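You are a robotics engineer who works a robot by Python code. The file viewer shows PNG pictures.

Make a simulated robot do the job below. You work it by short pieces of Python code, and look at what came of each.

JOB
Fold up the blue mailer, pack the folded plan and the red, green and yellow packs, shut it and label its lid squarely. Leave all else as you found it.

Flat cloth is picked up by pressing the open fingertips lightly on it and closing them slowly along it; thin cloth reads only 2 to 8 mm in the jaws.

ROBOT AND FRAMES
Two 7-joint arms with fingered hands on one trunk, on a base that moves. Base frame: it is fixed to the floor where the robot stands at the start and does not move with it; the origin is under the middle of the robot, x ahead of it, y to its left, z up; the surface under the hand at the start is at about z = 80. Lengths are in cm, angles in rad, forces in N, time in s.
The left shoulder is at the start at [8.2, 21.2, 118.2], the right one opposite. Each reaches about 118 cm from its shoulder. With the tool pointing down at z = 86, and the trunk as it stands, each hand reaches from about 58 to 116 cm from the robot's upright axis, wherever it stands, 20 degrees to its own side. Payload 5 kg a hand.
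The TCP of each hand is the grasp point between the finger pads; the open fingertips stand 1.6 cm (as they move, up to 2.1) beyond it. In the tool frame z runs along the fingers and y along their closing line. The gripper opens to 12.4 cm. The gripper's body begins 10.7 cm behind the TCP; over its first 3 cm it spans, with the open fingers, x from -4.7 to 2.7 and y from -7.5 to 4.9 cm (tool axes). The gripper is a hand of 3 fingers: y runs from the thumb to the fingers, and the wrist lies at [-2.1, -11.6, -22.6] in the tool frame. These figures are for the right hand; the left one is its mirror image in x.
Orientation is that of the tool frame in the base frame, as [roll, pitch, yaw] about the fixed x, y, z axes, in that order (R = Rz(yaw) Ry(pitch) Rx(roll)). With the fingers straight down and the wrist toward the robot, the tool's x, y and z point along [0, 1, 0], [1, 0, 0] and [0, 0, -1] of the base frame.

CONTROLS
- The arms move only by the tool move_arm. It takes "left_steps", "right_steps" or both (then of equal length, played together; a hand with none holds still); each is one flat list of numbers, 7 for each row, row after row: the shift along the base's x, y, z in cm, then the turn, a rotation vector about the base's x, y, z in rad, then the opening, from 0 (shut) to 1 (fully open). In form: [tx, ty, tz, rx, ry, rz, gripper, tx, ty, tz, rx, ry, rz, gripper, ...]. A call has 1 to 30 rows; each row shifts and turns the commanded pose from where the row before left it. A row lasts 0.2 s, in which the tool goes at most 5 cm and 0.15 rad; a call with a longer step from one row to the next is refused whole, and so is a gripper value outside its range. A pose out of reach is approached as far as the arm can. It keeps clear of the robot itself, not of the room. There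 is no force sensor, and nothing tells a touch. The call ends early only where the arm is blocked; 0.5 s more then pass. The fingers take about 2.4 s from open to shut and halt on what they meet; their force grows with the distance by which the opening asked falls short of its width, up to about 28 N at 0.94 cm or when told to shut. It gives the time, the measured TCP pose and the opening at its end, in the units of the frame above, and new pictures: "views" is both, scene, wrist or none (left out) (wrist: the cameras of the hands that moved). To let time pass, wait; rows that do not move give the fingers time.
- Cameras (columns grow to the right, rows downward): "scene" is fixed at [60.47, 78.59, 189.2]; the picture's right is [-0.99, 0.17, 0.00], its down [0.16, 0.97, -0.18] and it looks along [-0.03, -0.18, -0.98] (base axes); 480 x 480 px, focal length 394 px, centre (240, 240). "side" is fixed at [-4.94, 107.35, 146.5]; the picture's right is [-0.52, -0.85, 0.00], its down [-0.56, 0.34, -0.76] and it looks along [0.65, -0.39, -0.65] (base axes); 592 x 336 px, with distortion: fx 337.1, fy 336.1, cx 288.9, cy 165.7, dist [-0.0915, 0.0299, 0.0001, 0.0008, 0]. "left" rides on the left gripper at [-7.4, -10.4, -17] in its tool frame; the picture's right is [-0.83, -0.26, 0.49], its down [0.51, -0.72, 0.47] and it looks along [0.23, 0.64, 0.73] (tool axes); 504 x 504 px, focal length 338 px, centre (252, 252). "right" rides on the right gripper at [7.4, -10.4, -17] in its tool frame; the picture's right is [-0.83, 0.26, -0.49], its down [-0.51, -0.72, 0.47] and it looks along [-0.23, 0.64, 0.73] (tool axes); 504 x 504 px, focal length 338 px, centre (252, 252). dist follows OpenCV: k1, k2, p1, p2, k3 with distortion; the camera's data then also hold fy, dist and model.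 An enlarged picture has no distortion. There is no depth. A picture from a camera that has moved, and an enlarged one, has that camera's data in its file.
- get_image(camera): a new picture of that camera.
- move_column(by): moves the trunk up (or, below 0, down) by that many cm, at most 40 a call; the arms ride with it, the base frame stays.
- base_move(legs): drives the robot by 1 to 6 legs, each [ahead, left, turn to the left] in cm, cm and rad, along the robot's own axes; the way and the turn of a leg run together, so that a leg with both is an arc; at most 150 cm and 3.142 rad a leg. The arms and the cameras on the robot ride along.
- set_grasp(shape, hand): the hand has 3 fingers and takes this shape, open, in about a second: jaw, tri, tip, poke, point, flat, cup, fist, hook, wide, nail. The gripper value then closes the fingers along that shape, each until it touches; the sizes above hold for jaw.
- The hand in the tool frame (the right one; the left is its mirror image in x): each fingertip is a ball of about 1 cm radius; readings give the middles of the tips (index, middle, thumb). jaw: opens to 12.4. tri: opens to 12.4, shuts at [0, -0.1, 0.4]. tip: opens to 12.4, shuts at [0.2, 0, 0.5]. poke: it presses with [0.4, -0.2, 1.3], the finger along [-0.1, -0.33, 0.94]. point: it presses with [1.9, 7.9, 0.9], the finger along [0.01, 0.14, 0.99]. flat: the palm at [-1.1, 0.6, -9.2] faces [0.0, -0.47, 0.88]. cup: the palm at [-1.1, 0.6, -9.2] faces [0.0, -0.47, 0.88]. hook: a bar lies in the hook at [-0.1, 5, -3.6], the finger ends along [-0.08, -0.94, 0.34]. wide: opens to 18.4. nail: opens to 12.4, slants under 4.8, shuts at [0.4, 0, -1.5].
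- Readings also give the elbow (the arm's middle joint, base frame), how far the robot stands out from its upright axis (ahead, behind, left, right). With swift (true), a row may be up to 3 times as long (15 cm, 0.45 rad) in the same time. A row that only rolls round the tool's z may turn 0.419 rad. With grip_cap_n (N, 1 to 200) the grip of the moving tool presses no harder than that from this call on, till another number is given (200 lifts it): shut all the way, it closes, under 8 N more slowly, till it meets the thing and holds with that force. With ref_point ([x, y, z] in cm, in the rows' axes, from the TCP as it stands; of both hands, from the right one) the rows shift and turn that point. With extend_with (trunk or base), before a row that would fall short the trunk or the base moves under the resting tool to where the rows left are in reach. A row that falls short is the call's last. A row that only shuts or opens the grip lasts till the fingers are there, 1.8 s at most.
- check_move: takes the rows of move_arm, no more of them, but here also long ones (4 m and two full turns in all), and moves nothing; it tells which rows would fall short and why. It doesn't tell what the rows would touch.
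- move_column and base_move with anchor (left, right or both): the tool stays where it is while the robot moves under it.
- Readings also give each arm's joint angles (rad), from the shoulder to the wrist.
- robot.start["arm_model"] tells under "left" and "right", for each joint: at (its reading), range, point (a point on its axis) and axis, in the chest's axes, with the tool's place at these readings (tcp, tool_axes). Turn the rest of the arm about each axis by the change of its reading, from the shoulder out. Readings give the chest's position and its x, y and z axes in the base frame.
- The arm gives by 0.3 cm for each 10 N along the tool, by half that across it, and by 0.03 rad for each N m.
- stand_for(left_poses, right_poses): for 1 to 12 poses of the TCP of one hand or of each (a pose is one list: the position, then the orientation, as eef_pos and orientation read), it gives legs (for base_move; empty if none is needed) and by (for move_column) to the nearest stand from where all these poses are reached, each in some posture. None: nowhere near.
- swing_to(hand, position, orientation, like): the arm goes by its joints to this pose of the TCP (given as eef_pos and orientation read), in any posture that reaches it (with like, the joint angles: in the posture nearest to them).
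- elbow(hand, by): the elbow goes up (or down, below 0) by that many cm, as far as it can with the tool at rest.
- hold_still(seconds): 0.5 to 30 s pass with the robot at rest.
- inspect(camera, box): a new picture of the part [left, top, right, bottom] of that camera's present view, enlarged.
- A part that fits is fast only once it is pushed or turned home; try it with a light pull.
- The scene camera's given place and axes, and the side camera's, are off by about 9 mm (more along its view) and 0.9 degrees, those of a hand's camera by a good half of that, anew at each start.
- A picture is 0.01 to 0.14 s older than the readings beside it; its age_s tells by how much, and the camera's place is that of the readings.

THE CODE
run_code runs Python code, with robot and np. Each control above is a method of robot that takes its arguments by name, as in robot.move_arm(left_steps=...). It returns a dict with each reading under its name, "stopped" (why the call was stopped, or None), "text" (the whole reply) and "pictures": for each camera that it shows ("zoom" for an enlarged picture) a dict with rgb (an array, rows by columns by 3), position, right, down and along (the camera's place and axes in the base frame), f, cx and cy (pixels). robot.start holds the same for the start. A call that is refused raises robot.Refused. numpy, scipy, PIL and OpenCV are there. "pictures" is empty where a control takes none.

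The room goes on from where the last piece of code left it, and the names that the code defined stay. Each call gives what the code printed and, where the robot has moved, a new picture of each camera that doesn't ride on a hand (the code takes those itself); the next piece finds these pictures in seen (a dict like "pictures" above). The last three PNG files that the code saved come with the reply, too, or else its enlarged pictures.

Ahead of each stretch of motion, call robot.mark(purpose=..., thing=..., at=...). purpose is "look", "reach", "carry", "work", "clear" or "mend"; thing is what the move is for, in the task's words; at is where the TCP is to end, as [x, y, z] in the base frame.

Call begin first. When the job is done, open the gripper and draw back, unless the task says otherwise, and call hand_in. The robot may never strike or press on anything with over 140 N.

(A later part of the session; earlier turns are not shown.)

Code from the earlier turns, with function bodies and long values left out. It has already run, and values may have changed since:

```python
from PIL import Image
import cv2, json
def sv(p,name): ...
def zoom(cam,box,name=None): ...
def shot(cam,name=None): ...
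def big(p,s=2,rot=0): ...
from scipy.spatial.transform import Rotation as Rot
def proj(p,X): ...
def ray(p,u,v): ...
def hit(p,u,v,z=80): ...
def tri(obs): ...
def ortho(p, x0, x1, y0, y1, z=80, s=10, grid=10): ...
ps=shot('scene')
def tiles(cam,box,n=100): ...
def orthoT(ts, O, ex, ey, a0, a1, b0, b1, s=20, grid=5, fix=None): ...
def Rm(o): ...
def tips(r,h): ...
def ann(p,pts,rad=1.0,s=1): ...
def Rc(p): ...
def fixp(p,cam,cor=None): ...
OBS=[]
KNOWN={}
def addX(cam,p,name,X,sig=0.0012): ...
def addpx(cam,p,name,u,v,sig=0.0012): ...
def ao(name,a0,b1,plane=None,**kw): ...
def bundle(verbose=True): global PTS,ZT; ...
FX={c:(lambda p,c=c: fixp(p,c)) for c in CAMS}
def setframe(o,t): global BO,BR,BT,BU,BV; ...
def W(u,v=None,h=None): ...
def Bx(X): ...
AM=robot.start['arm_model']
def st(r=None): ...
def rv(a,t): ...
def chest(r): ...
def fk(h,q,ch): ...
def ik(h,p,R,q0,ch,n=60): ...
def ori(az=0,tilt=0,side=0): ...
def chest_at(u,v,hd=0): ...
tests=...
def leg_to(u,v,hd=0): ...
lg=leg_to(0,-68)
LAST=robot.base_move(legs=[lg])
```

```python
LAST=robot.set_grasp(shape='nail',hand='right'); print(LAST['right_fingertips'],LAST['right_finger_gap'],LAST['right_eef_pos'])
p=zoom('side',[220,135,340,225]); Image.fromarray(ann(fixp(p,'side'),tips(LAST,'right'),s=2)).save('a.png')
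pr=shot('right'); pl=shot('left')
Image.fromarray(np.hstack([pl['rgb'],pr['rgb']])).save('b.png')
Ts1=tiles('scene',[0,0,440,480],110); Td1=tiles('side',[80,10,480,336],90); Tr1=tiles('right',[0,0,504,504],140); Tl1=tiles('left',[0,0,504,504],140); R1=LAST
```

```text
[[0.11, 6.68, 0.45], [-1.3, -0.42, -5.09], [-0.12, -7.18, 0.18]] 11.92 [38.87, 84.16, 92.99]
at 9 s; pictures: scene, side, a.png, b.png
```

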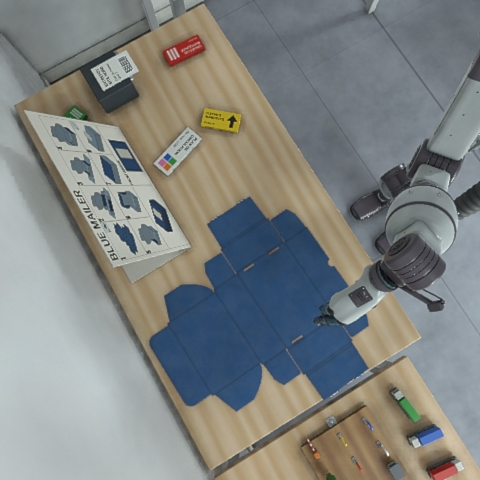

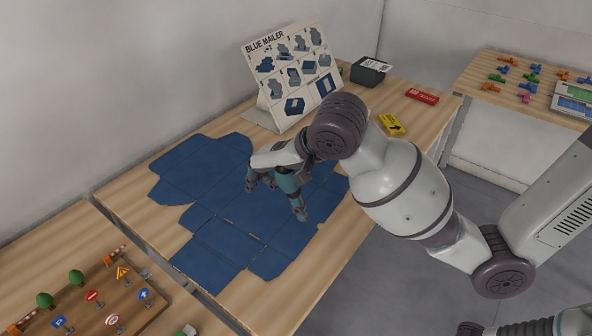

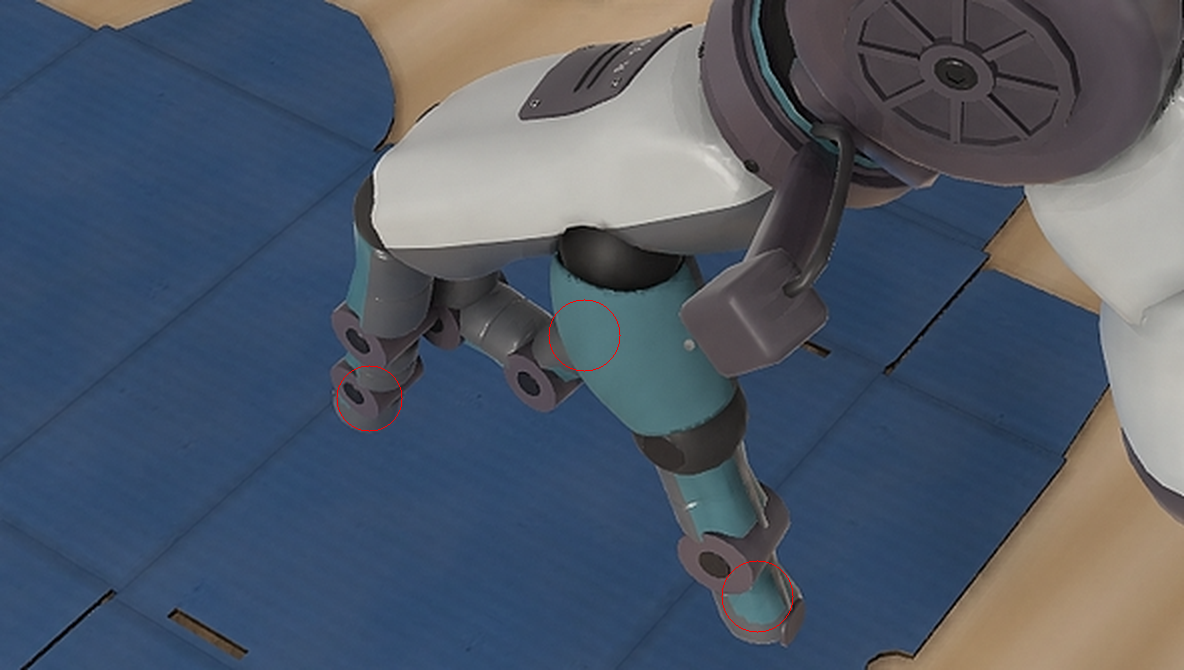

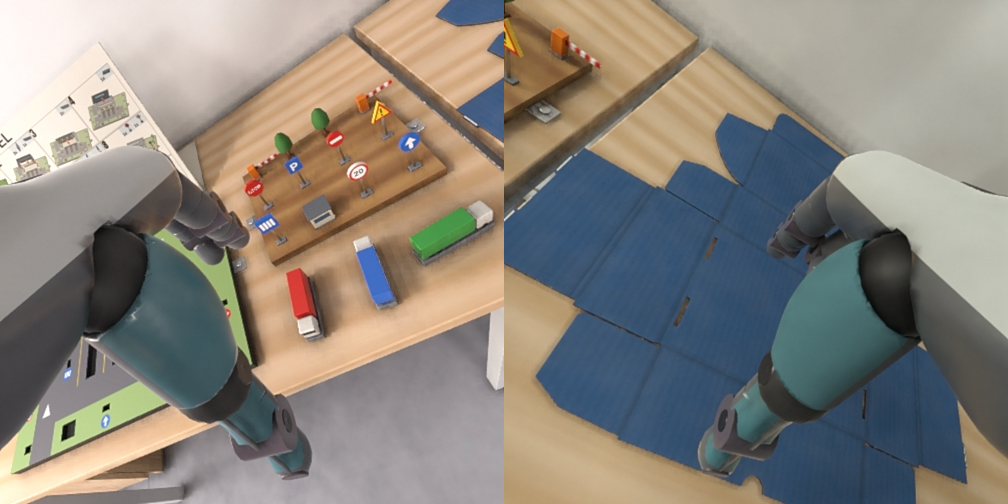

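```python
z1=zoom('side',[280,195,320,235]); z2=zoom('right',[170,400,260,490]); z3=zoom('right',[250,190,340,280]); z4=zoom('scene',[295,295,345,345])
print(z1['rgb'].shape,z2['rgb'].shape)
def fit(im,h=600):
    im=Image.fromarray(im); return np.array(im.resize((int(im.width*h/im.height),h),Image.LANCZOS))
T=tips(LAST,'right')
Image.fromarray(np.vstack([np.hstack([fit(ann(fixp(z1,'side'),T)),fit(ann(fixp(z2,'right'),T))])[:,:1200],np.hstack([fit(ann(fixp(z3,'right'),T)),fit(ann(fixp(z4,'scene'),T))])[:,:1200]])).save('a.png')
Image.fromarray(orthoT(Tr1,W(0,0,.2),BU,BV,-34,24,-20,42,20,fix=FX['right'])).save('b.png')
```

```text
(335, 592, 3) (504, 504, 3)
at 9 s; pictures: a.png, b.png
```

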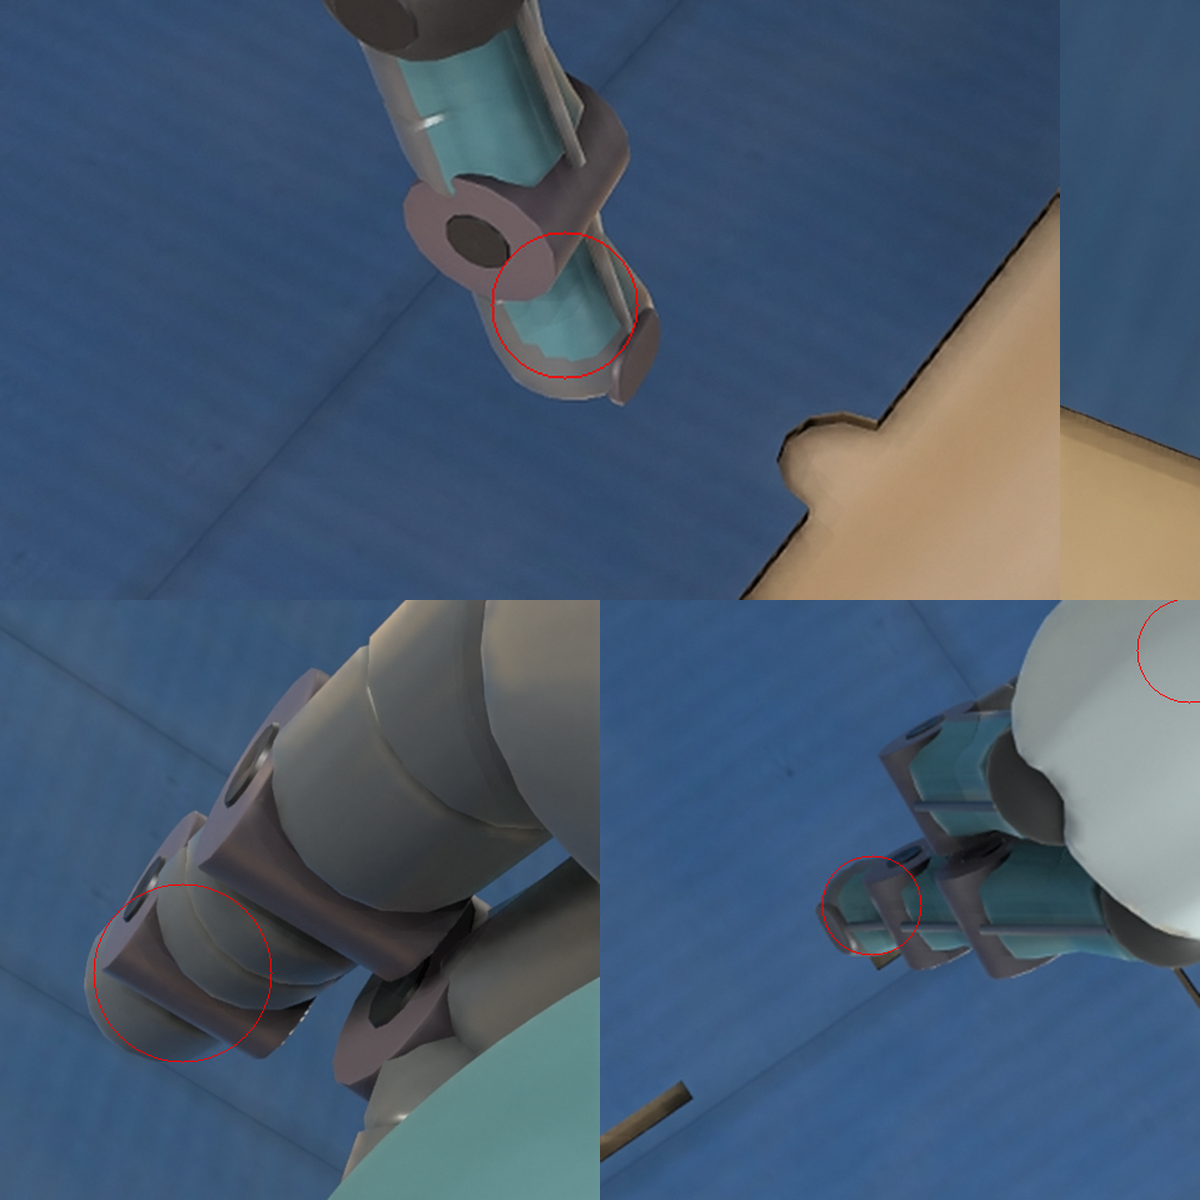

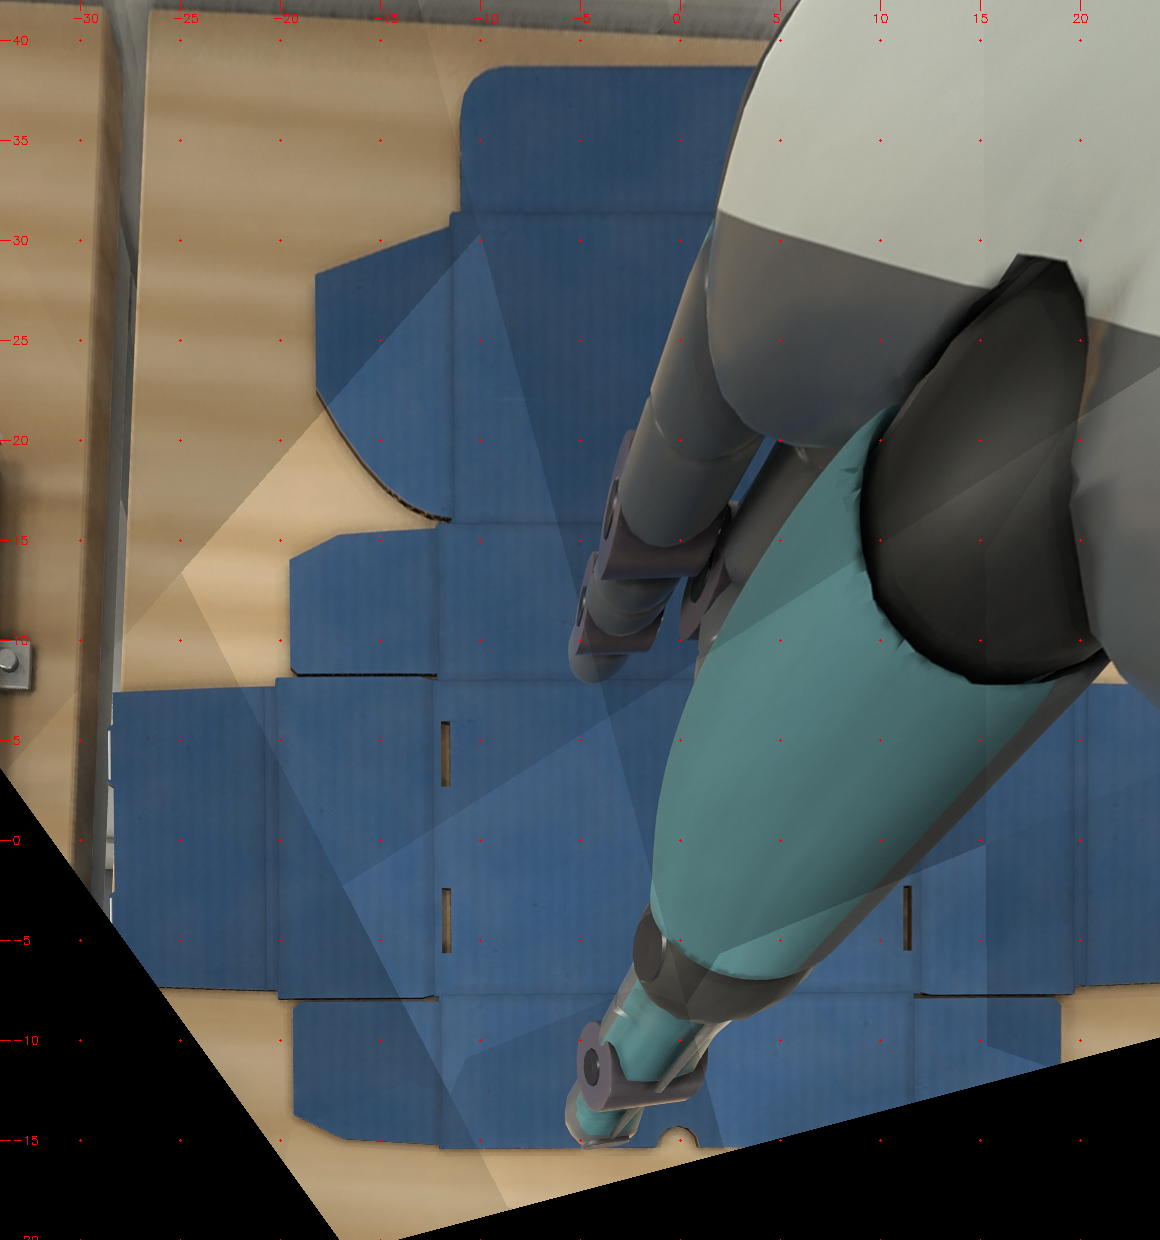

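```python
def aoc(cam,p,O,ex,ey,a0,b1,s,pts,sig=0.0015):
    q=fixp(p,cam)
    for name,(c,r) in pts.items():
        X=np.array(O)+(a0+c/s)*np.array(ex)+(b1-r/s)*np.array(ey)
        d=Rc(q).T@(X-q['position']); OBS.append((cam,{k:p[k] for k in('position','right','down','along')},name,d/np.linalg.norm(d),sig))
aoc('right',Tr1[0],W(0,0,.2),BU,BV,-34,42,20,dict(Lwing=(316,274),LBear=(290,560),Lin_far=(114,692),FL=(440,1148),LFear=(294,1115),Lslot=(446,754),Rout_near=(1074,995)))
KNOWN['t1r2']=T[2]; KNOWN['t1r0']=T[0]
addpx('side',z1,'t1r2',572/1.791,318/1.791,0.002); addpx('scene',z4,'t1r0',(866-600)/1.25,(905-600)/1.25,0.0015)
bundle()
print({n:Bx(PTS[n]).round(2).tolist() for n in ['Lwing','Rwing','Lin_far','Rin_far','Lin_near','Rin_near','FL']})
Image.fromarray(orthoT(Tl1,W(0,0,.2),BU,BV,-54,-4,-24,42,20,fix=FX['left'])).save('a.png')
Image.fromarray(np.hstack([fit(ann(fixp(z2,'right'),T),800)])).save('b.png')
```

```text
ZT 79.89553590545623 sd 0.10579488667707189
scene [-0.345  1.16  -0.499 -0.023 -0.016  0.009]
side [-0.216  0.234  1.344 -0.01   0.006 -0.001]
left [-0.135 -0.036  0.077 -0.009 -0.008 -0.003]
right [-0.02  -0.227 -0.141 -0.015  0.002 -0.002]
rms 0.4960851027473192 []
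{'Lwing': [-18.06, 28.12, 0.17], 'Rwing': [18.09, 28.1, 0.18], 'Lin_far': [-28.31, 7.39, 0.18], 'Rin_far': [28.47, 7.34, 0.18], 'Lin_near': [-28.32, -7.28, 0.18], 'Rin_near': [28.4, -7.37, 0.18], 'FL': [-12.04, -15.6, 0.17]}
at 9 s; pictures: a.png, b.png
```

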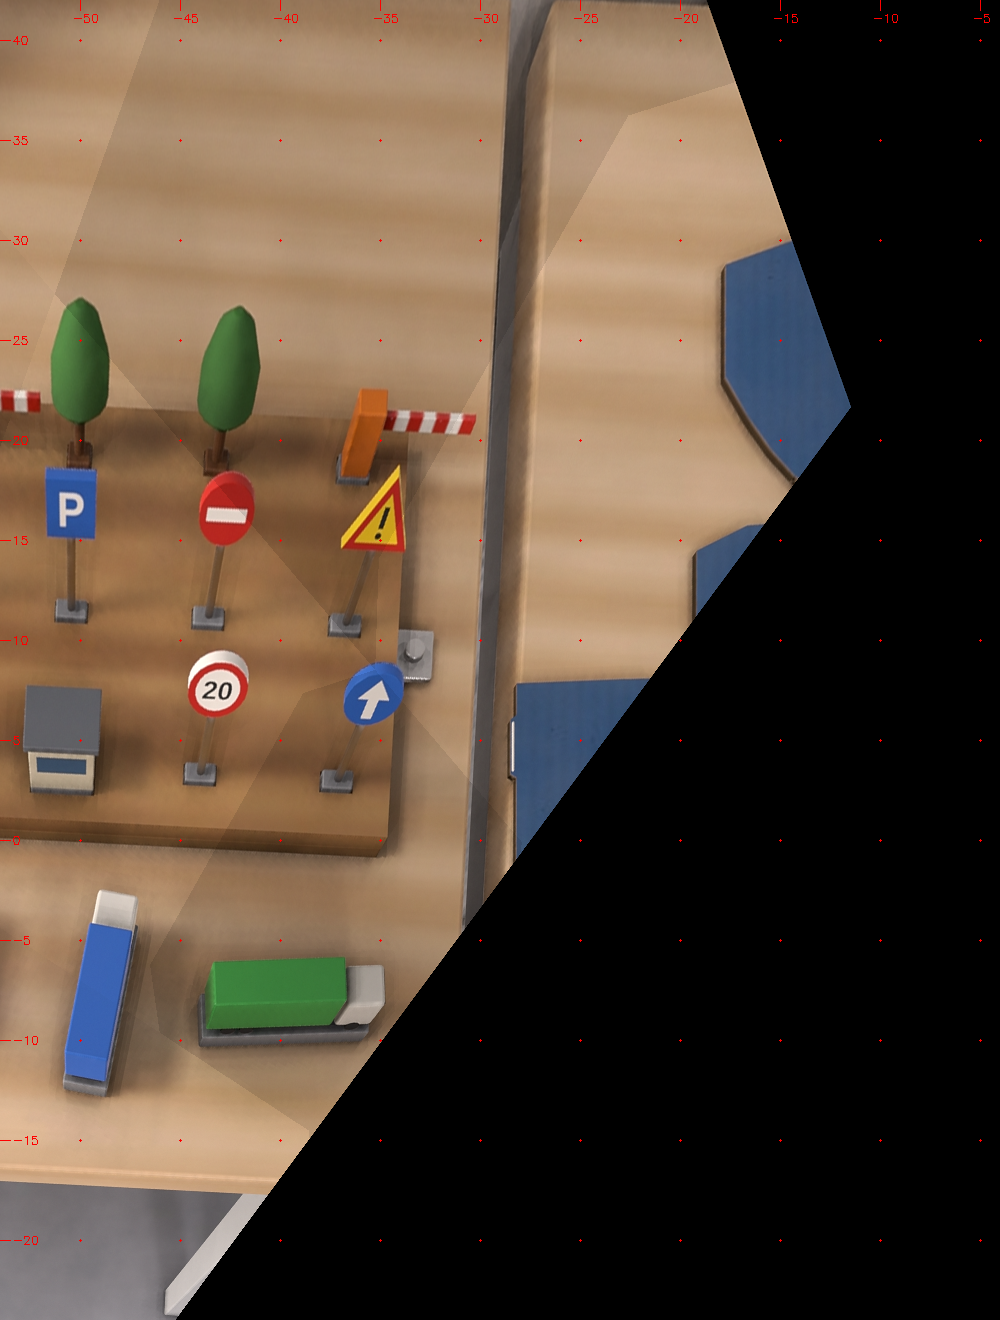

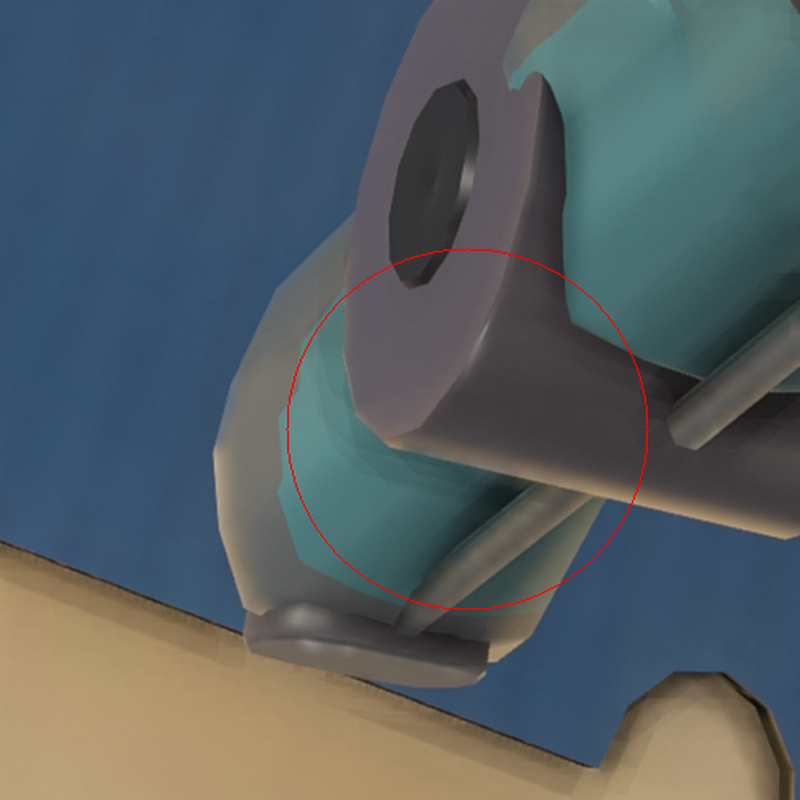

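```python
from scipy.spatial.transform import Slerp
from scipy.interpolate import PchipInterpolator
setframe([BO[0]+0.04*BU[0],BO[1]+0.04*BU[1]],BT); BO[2]=79.9
CMD={}
def sync(h,g=None):
    CMD[h]=(np.array(LAST[h+'_eef_pos']),Rm(LAST[h+'_orientation']),CMD[h][2] if g is None else g)
sync('left',1.0); sync('right',1.0)
def path(h,wps,vmax=4.0,wmax=0.125,n=None,ease=True,start=None):
    # wps: list of (pos world, R, grip); returns one pose a row
    P=[start or CMD[h]]+list(wps)
    pos=np.array([p[0] for p in P]); Rs=Rot.from_matrix([p[1] for p in P]); gs=np.array([p[2] for p in P],float)
    d=np.maximum(np.linalg.norm(np.diff(pos,axis=0),axis=1)/vmax,(Rs[1:]*Rs[:-1].inv()).magnitude()/wmax)+1e-3
    s=np.concatenate([[0],np.cumsum(d)]); L=s[-1]
    fp=PchipInterpolator(s,pos) if len(P)>2 else (lambda t: pos[0]+np.outer(t/L,pos[1]-pos[0])); fr=Slerp(s,Rs)
    N=n or max(1,int(np.ceil(L))+(1 if ease and L>1.5 else 0))
    while True:
        w=np.ones(N)
        if ease and N>2: w[0]=0.55; w[-1]=0.45
        t=np.clip(np.cumsum(w)/w.sum()*L,0,L); pp=fp(t); rr=fr(t)
        dp=np.linalg.norm(np.diff(np.vstack([pos[:1],pp]),axis=0),axis=1).max()
        ra=Rot.concatenate([Rs[:1],rr]); dr=(ra[1:]*ra[:-1].inv()).magnitude().max()
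        if dp<4.95 and dr<0.148: break
        N+=1
    return [(pp[i],rr[i].as_matrix(),float(np.interp(t[i],s,gs))) for i in range(N)]
def steps(cur,rows):
    out=[]
    for p,R,g in rows:
        out+=list(p-cur[0])+list(Rot.from_matrix(R@cur[1].T).as_rotvec())+[min(1,max(0,g))]; cur=(p,R,g)
    return [float(x) for x in out]
def pad(rows,n): return rows+[rows[-1]]*(n-len(rows))
def run(left=None,right=None,**kw):
    global LAST
    d={h:r for h,r in(('left',left),('right',right)) if r}
    n=max(len(r) for r in d.values()); d={h:pad(r,n) for h,r in d.items()}
    k=int(np.ceil(n/30)); m=int(np.ceil(n/k))
    for i in range(0,n,m):
        a={h+'_steps':steps(CMD[h],r[i:i+m]) for h,r in d.items()}
        LAST=robot.move_arm(**a,**kw)
        for h,r in d.items(): CMD[h]=r[i:i+m][-1]
        if LAST['stopped']:
            print('STOPPED',LAST['stopped']); print(LAST['text'][:600])
            for h in d: sync(h)
            return False
    return True
def both(lw,rw,**kw):
    n=max(len(path('left',lw,**kw)),len(path('right',rw,**kw)))
    return dict(left=path('left',lw,n=n,**kw),right=path('right',rw,n=n,**kw))
def chk(left=None,right=None):
    d={h:r for h,r in(('left',left),('right',right)) if r}
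    n=max(len(r) for r in d.values()); k=int(np.ceil(n/30))
    a={h+'_steps':steps(CMD[h],pad(r,n)[::-1][::k][::-1]) for h,r in d.items()}
    print(robot.check_move(**a)['text'])
def err():
    for h in CMD:
        print(h[0],'meas-cmd B',(np.array(LAST[h+'_eef_pos'])-CMD[h][0])@BR,'rot',Rot.from_matrix(Rm(LAST[h+'_orientation'])@CMD[h][1].T).as_rotvec()@BR*57.3)
def P(pb,o,g,ref=(0,0,0)):
    R=ori(*o) if len(np.shape(o))==1 else o
    return (W(pb)-R@np.array(ref,float),R,g)
mv=both([P((-25,-4,16),(-60,0),0.5),P((-7,2.5,4.5),(-85,0),0.25)],[P((5,-14,5),(0,12),0.36)])
chk(**mv); print(len(mv['left']))
robot.mark(purpose='reach',thing='blue mailer: base and front wall',at=mv['right'][-1][0].tolist())
run(**mv); st(); err(); print(LAST['right_fingertips'],LAST['left_fingertips'])
```

```text
every row is in reach
left fingertips at the last pose, as now bent (base frame): [[52.4, 80.1, 84.0], [54.6, 81.3, 83.9], [46.3, 93.0, 84.2]]
right fingertips at the last pose, as now bent (base frame): [[45.6, 72.0, 85.9], [38.7, 67.4, 89.8], [33.1, 66.4, 83.2]]
16
l tcpB [-7.269  2.475  4.37 ] gap 3.23 jaw q [ 0.937  0.426 -0.578  1.534  1.18  -1.449 -0.906] elbB [-39.155 -34.736  17.8  ]
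   tipsB [[-4.86, 1.9, 3.88], [-4.94, 4.22, 3.86], [-9.94, 2.26, 4.04]]
r tcpB [  5.014 -13.903   5.13 ] gap 4.56 nail q [ 0.351  0.33  -0.602  2.267 -0.234 -1.41   0.665] elbB [ 34.615 -59.693   6.37 ]
   tipsB [[4.59, -11.29, 7.24], [6.36, -15.58, 10.74], [4.73, -17.38, 6.01]]
t 13.0 stopped None trunk [-50.6, 5.7] base [-11.93, 52.01, 0.401]
l meas-cmd B [-0.269 -0.025 -0.13 ] rot [0.096 0.215 0.063]
r meas-cmd B [0.014 0.097 0.13 ] rot [ 0.124 -0.057  0.433]
[[0.4, 3.0, -1.51], [-1.34, -0.47, -5.84], [0.31, -3.21, -1.59]] [[-0.79, 2.35, 0.48], [1.53, 2.48, 0.5], [0.02, -2.68, 0.34]]
at 13 s; pictures: scene, side
```

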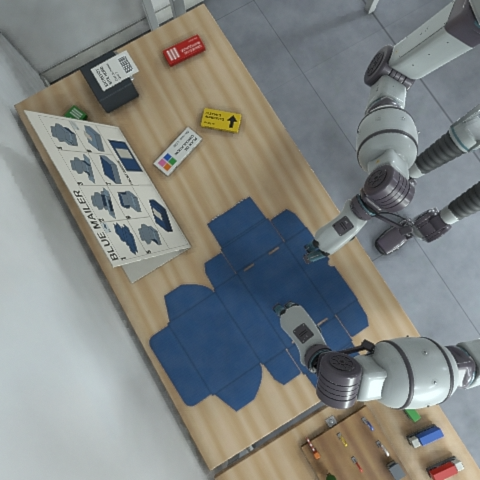

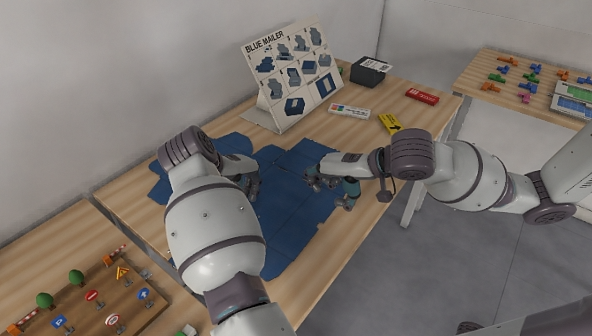

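```python
def zat(cam,X,half=4.0):
    p=shot(cam); q=fixp(p,cam); uv=proj(q,X); d=(X-q['position'])@q['along']; r=half*p['f']/d
    H,Wd=p['rgb'].shape[:2]; r=min(r,H/2-1); rx=r
    c=np.clip(uv,[rx,r],[Wd-rx,H-r])
    z=zoom(cam,[int(c[0]-rx),int(c[1]-r),int(c[0]+rx),int(c[1]+r)]); return z
def mosaic(ims,name,h=520,per=2):
    ims=[fit(i,h) for i in ims]; rows=[np.hstack(ims[i:i+per]) for i in range(0,len(ims),per)]
    w=max(r.shape[1] for r in rows); Image.fromarray(np.vstack([np.pad(r,((0,0),(0,w-r.shape[1]),(0,0))) for r in rows])).save(name)
def crop(p):
    H,Wd=p['rgb'].shape[:2]
    if Wd>H:
        o=(Wd-H)//2; p=dict(p); p['rgb']=p['rgb'][:,o:o+H]; p['cx']=p['cx']-o
    return p
T=tips(LAST,'right')
za=crop(zat('side',(T[0]+T[2])/2,7)); zb=zat('right',(T[0]+T[2])/2,6); pl=shot('left'); zc=zat('left',(T[0]+T[2])/2,7)
mosaic([ann(fixp(za,'side'),T,s=2),ann(fixp(zb,'right'),T),pl['rgb'],ann(fixp(zc,'left'),T)],'a.png',640)
```

```text
at 13 s; pictures: a.png
```

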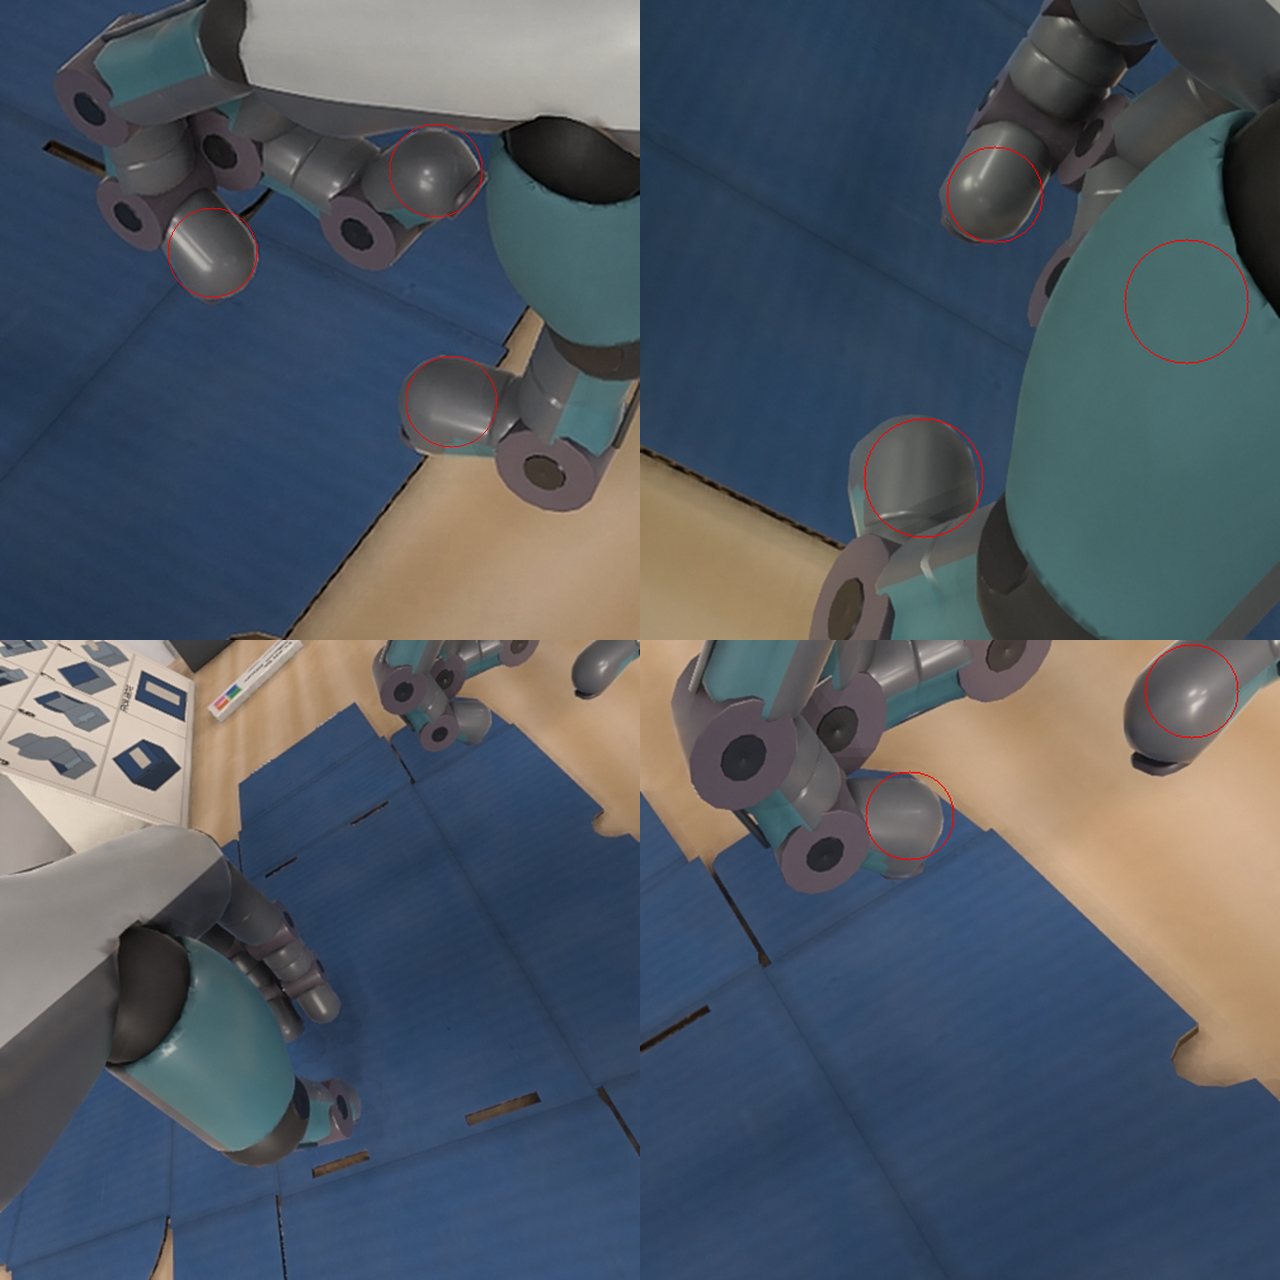

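```python
def px(z,cam,c,r,h=640):
    k=z['rgb'].shape[0]/h; return (fixp(z,cam),c*k,r*k)
def intool(X,h): return (X-np.array(LAST[h+'_eef_pos']))@Rm(LAST[h+'_orientation'])
for n,o in dict(thumbnail=[px(za,'side',406,440),px(zc,'left',508,126)],
   thumbjoint=[px(za,'side',544,472),px(zb,'right',198,608)],
   idxjoint=[px(za,'side',128,214),px(zc,'left',184,215)],
   idxjoint2=[px(za,'side',91,108),px(zc,'left',103,118)],
   idxball=[px(za,'side',214,254),px(zc,'left',256,177),px(zb,'right',351,192)],
   thball=[px(za,'side',448,403),px(zc,'left',532,76),px(zb,'right',273,475)],
   idxnail=[px(zc,'left',266,236),px(zb,'right',322,236)]).items():
    X,e=tri(o); print(n,'tool',intool(X,'right'),'B',Bx(X),np.round(e,2))
```

```text
thumbnail tool [ 0.44  -2.648 -0.12 ] B [  4.594 -16.521   4.691] [0.25 0.25]
thumbjoint tool [ 1.501 -5.907 -2.653] B [  3.559 -20.247   6.482] [0.11 0.11]
idxjoint tool [ 0.816  5.044 -1.596] B [ 4.161 -9.313  7.749] [0.07 0.07]
idxjoint2 tool [ 1.216  6.56  -4.455] B [ 3.75  -8.434 10.862] [0.1 0.1]
idxball tool [ 0.339  3.098 -1.429] B [  4.652 -11.177   7.178] [0.14 0.18 0.11]
thball tool [ 0.16  -3.06  -1.126] B [  4.877 -17.132   5.588] [0.14 0.07 0.13]
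idxnail tool [0.079 2.944 0.159] B [  4.912 -10.992   5.593] [0.04 0.04]
at 13 s; pictures: none, as the robot has not moved
```

```python
TN=np.array([0.35,-2.65,-0.1])
def nailB(h='right',ref=None):
    ref=(TN if h=='right' else TN*[-1,1,1]) if ref is None else ref
    return Bx(np.array(LAST[h+'_eef_pos'])+Rm(LAST[h+'_orientation'])@ref)
mv=both([P((-7,2.5,1.5),(-85,0),0.25)],[P((5,-16.6,-0.2),(0,8),0.36,TN)],vmax=1.5)
robot.mark(purpose='reach',thing='front wall of the mailer',at=mv['right'][-1][0].tolist())
run(**mv); st(); err(); print(LAST['right_fingertips'],LAST['left_fingertips'],nailB())
X=W(5,-16,0.5)
mosaic([crop(zat('side',X,5))['rgb'],zat('left',X,4)['rgb']],'a.png',600)
```

```text
l tcpB [-7.014  2.484  1.99 ] gap 3.24 jaw q [ 0.923  0.415 -0.585  1.503  1.169 -1.419 -0.935] elbB [-38.687 -35.411  17.21 ]
   tipsB [[-4.44, 1.77, 1.45], [-4.68, 4.23, 1.49], [-9.69, 2.27, 1.66]]
r tcpB [  5.232 -13.879   0.15 ] gap 4.41 nail q [ 0.337  0.339 -0.6    2.182 -0.199 -1.367  0.679] elbB [ 35.056 -60.181   6.2  ]
   tipsB [[4.93, -10.91, 2.01], [6.48, -15.1, 5.77], [5.12, -17.39, 1.43]]
t 14.5 stopped None trunk [-50.6, 5.7] base [-11.93, 52.01, 0.401]
l meas-cmd B [-0.014 -0.016  0.49 ] rot [0.215 0.168 0.12 ]
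r meas-cmd B [-0.118  0.083  0.08 ] rot [ 0.228 -0.171  0.262]
[[0.28, 3.21, -1.42], [-1.26, -0.41, -5.73], [0.12, -3.29, -1.77]] [[-0.94, 2.5, 0.53], [1.53, 2.48, 0.5], [0.02, -2.68, 0.34]] [  4.895 -16.517  -0.131]
at 14 s; pictures: scene, side, a.png
```

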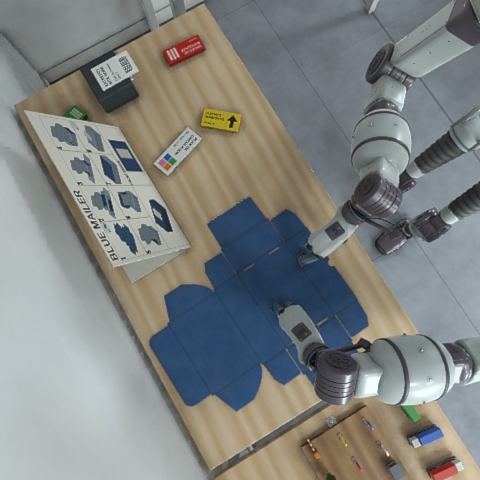

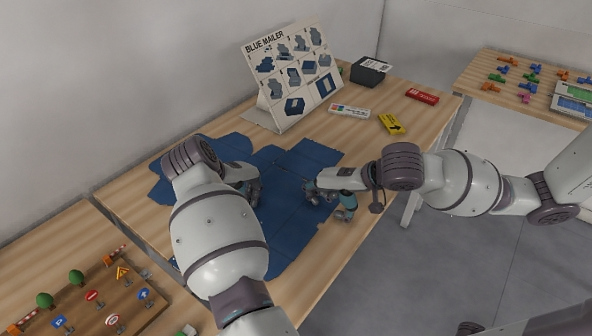

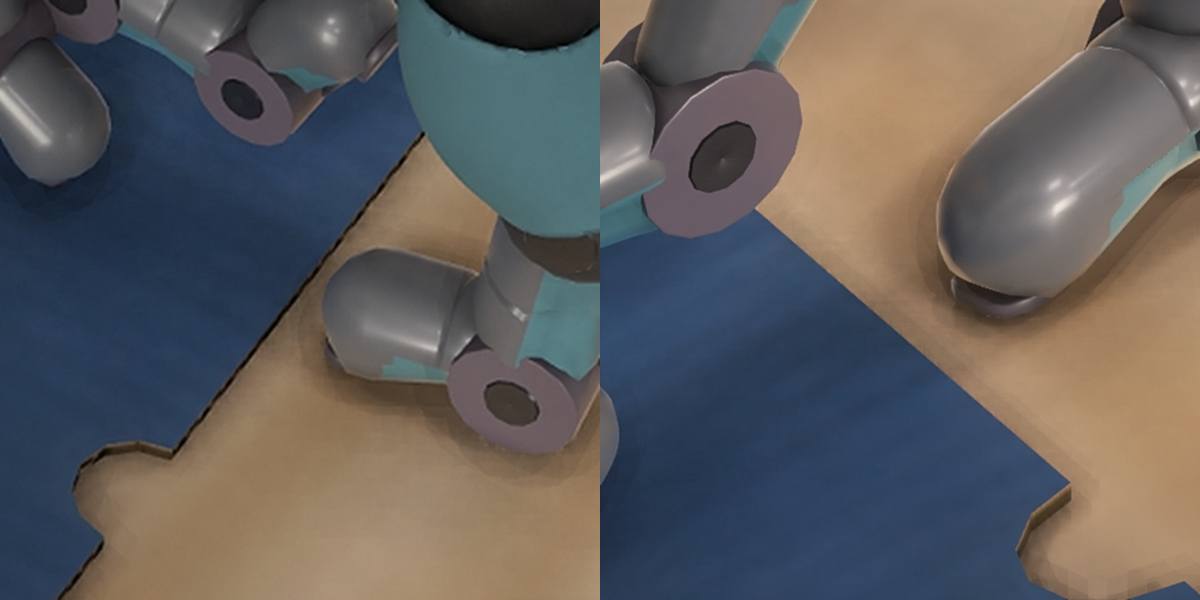

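```python
robot.mark(purpose='work',thing='front wall of the mailer',at=W(5,-12,3).tolist())
run(right=path('right',[P((5,-14.9,-0.25),(0,8),0.36,TN)],vmax=0.6))
print(nailB(),LAST['right_fingertips']); err()
X=W(5,-15.5,0.5)
a1=[crop(zat('side',X,5))['rgb'],zat('left',X,4)['rgb']]
mosaic(a1,'a.png',600)
```

```text
[  5.023 -15.011  -0.208] [[0.28, 3.21, -1.42], [-1.26, -0.41, -5.73], [0.19, -3.45, -1.64]]
l meas-cmd B [-0.016  0.104  0.52 ] rot [0.158 0.163 0.12 ]
r meas-cmd B [ 0.008 -0.11   0.05 ] rot [ 0.17  -0.114  0.319]
at 16 s; pictures: scene, side, a.png
```

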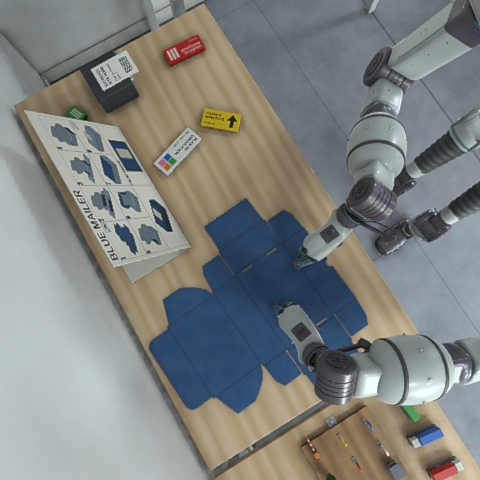

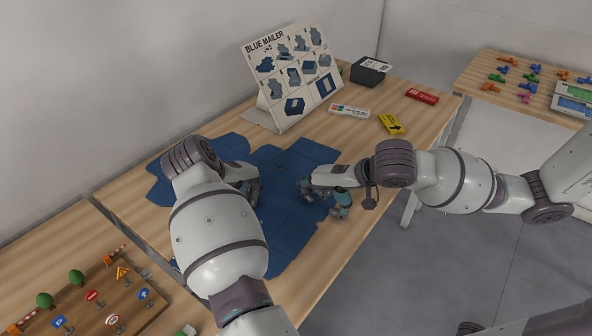

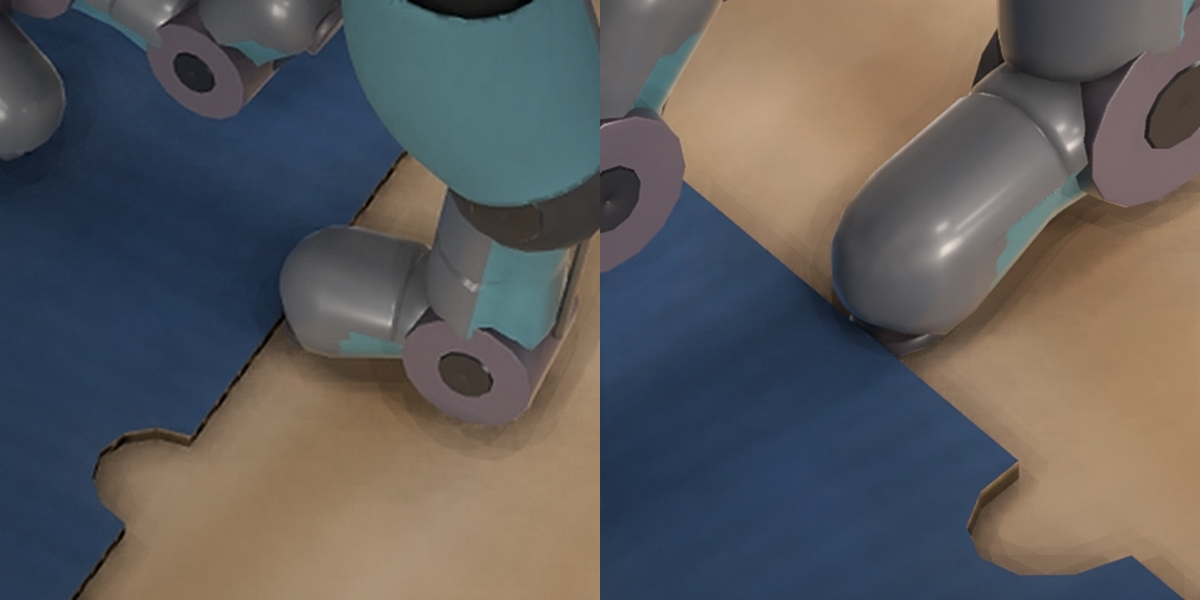

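```python
ANG=dict(F=0,B=0,L=0,T=0,FEl=0,FEr=0,BEl=0,BEr=0,Wl=0,Wr=0,Sl=0,Sr=0,S1l=0,S1r=0,S2l=0,S2r=0)
HH=0.1
def model(a=None):
    a={**ANG,**(a or {})}
    def hinge(T,p,ax,deg):
        R=rv(ax,np.radians(deg)); p=np.array(p,float); return (T[0]@R,T[1]+T[0]@(p-R@p))
    I=(np.eye(3),np.zeros(3)); out={}
    def put(n,T,pts): out[n]=np.array([[x,y,HH] for x,y in pts])@T[0].T+T[1]
    put('base',I,[(-12.27,-7.88),(12.27,-7.88),(12.27,7.88),(-12.27,7.88)])
    F=hinge(I,(0,-7.88,HH),(-1,0,0),a['F']); put('F',F,[(-12.05,-7.88),(-12.05,-15.65),(-1.05,-15.65),(0,-14.6),(1.05,-15.65),(12.05,-15.65),(12.05,-7.88)])
    Bk=hinge(I,(0,7.88,HH),(1,0,0),a['B']); put('B',Bk,[(-12.0,7.88),(-12.0,15.72),(12.0,15.72),(12.0,7.88)])
    L=hinge(Bk,(0,15.72,HH),(1,0,0),a['L']); put('L',L,[(-11.22,15.72),(-11.22,31.2),(11.22,31.2),(11.22,15.72)])
    Tk=hinge(L,(0,31.2,HH),(1,0,0),a['T']); put('T',Tk,[(-10.75,31.2),(-10.75,36.3),(-10.1,37.8),(-8.6,38.4),(8.6,38.4),(10.1,37.8),(10.75,36.3),(10.75,31.2)])
    for s,k in((-1,'l'),(1,'r')):
        m=lambda pts:[(s*x,y) for x,y in pts]; ax=(0,-s,0)
        put('FE'+k,hinge(F,(s*12.05,0,HH),ax,a['FE'+k]),m([(12.05,-8.25),(19.15,-8.25),(19.5,-8.65),(19.5,-13.85),(17.0,-15.1),(12.05,-15.5)]))
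        put('BE'+k,hinge(Bk,(s*12.0,0,HH),ax,a['BE'+k]),m([(12.0,8.25),(19.15,8.25),(19.5,8.65),(19.5,13.85),(17.0,15.1),(12.0,15.5)]))
        put('W'+k,hinge(L,(s*11.22,0,HH),ax,a['W'+k]),m([(11.22,16.05),(12.2,16.2),(13.6,16.9),(15.7,18.9),(18.08,22.55),(18.08,28.12),(11.22,30.55)]))
        So=hinge(I,(s*12.27,0,HH),ax,a['S'+k]); put('S'+k,So,m([(12.27,-8.03),(20.15,-8.03),(20.15,8.03),(12.27,8.03)]))
        S1=hinge(So,(s*20.15,0,HH),ax,a['S1'+k]); put('S1'+k,S1,m([(20.15,-7.65),(20.8,-7.65),(20.8,7.65),(20.15,7.65)]))
        S2=hinge(S1,(s*20.8,0,HH),ax,a['S2'+k]); put('S2'+k,S2,m([(20.8,-7.65),(28.38,-7.35),(28.38,-5.6),(28.68,-5.45),(28.68,-2.95),(28.38,-2.8),(28.38,2.8),(28.68,2.95),(28.68,5.45),(28.38,5.6),(28.38,7.35),(20.8,7.65)]))
        for t in(-1,1): put('slot%s%d'%(k,t),I,m([(11.48,t*2.55),(11.92,t*2.55),(11.92,t*5.82),(11.48,t*5.82)]))
    return out
def overlay(p,cam,a=None,s=1,col=(255,255,0),tipsof=()):
    q=fixp(p,cam); im=np.ascontiguousarray(np.array(big(p,s)))
    for n,pts in model(a).items():
        X=W(pts)
        if ((X-q['position'])@q['along']).min()<2: continue
        uv=((proj(q,X)*s-0.5)*16).round().astype(np.int32); cv2.polylines(im,[uv],True,col,1,cv2.LINE_AA,4)
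    return im
def top(name='a.png',h=0.2,a0=-32,a1=32,b0=-22,b1=42,s=16,wire=True,a=None):
    q=fixp(ps,'scene'); uv=proj(q,W(np.array([[x,y,h] for x in(a0,a1) for y in(b0,b1)])))
    lo=np.clip(uv.min(0),0,480).astype(int); hi=np.clip(uv.max(0),0,480).astype(int)
    ts=tiles('scene',[lo[0],lo[1],hi[0],hi[1]],130)
    im=orthoT(ts,W(0,0,h),BU,BV,a0,a1,b0,b1,s,fix=FX['scene'])
    if wire:
        c=Bx(q['position'])
        for n,pts in model(a).items():
            X=c+(pts-c)*((h-c[2])/(pts[:,2]-c[2]))[:,None]
            uv=((np.stack([(X[:,0]-a0)*s,(b1-X[:,1])*s],1)-0.5)*16).round().astype(np.int32); cv2.polylines(im,[uv],True,(255,255,0),1,cv2.LINE_AA,4)
    if name: Image.fromarray(im).save(name)
    return im
top('a.png')
X=W(5,-15.3,0.3)
mosaic([crop(zat('side',X,2.5))['rgb'],zat('left',X,2)['rgb'],zat('right',X,3)['rgb']],'b.png',600,3)
```

```text
at 16 s; pictures: a.png, b.png
```

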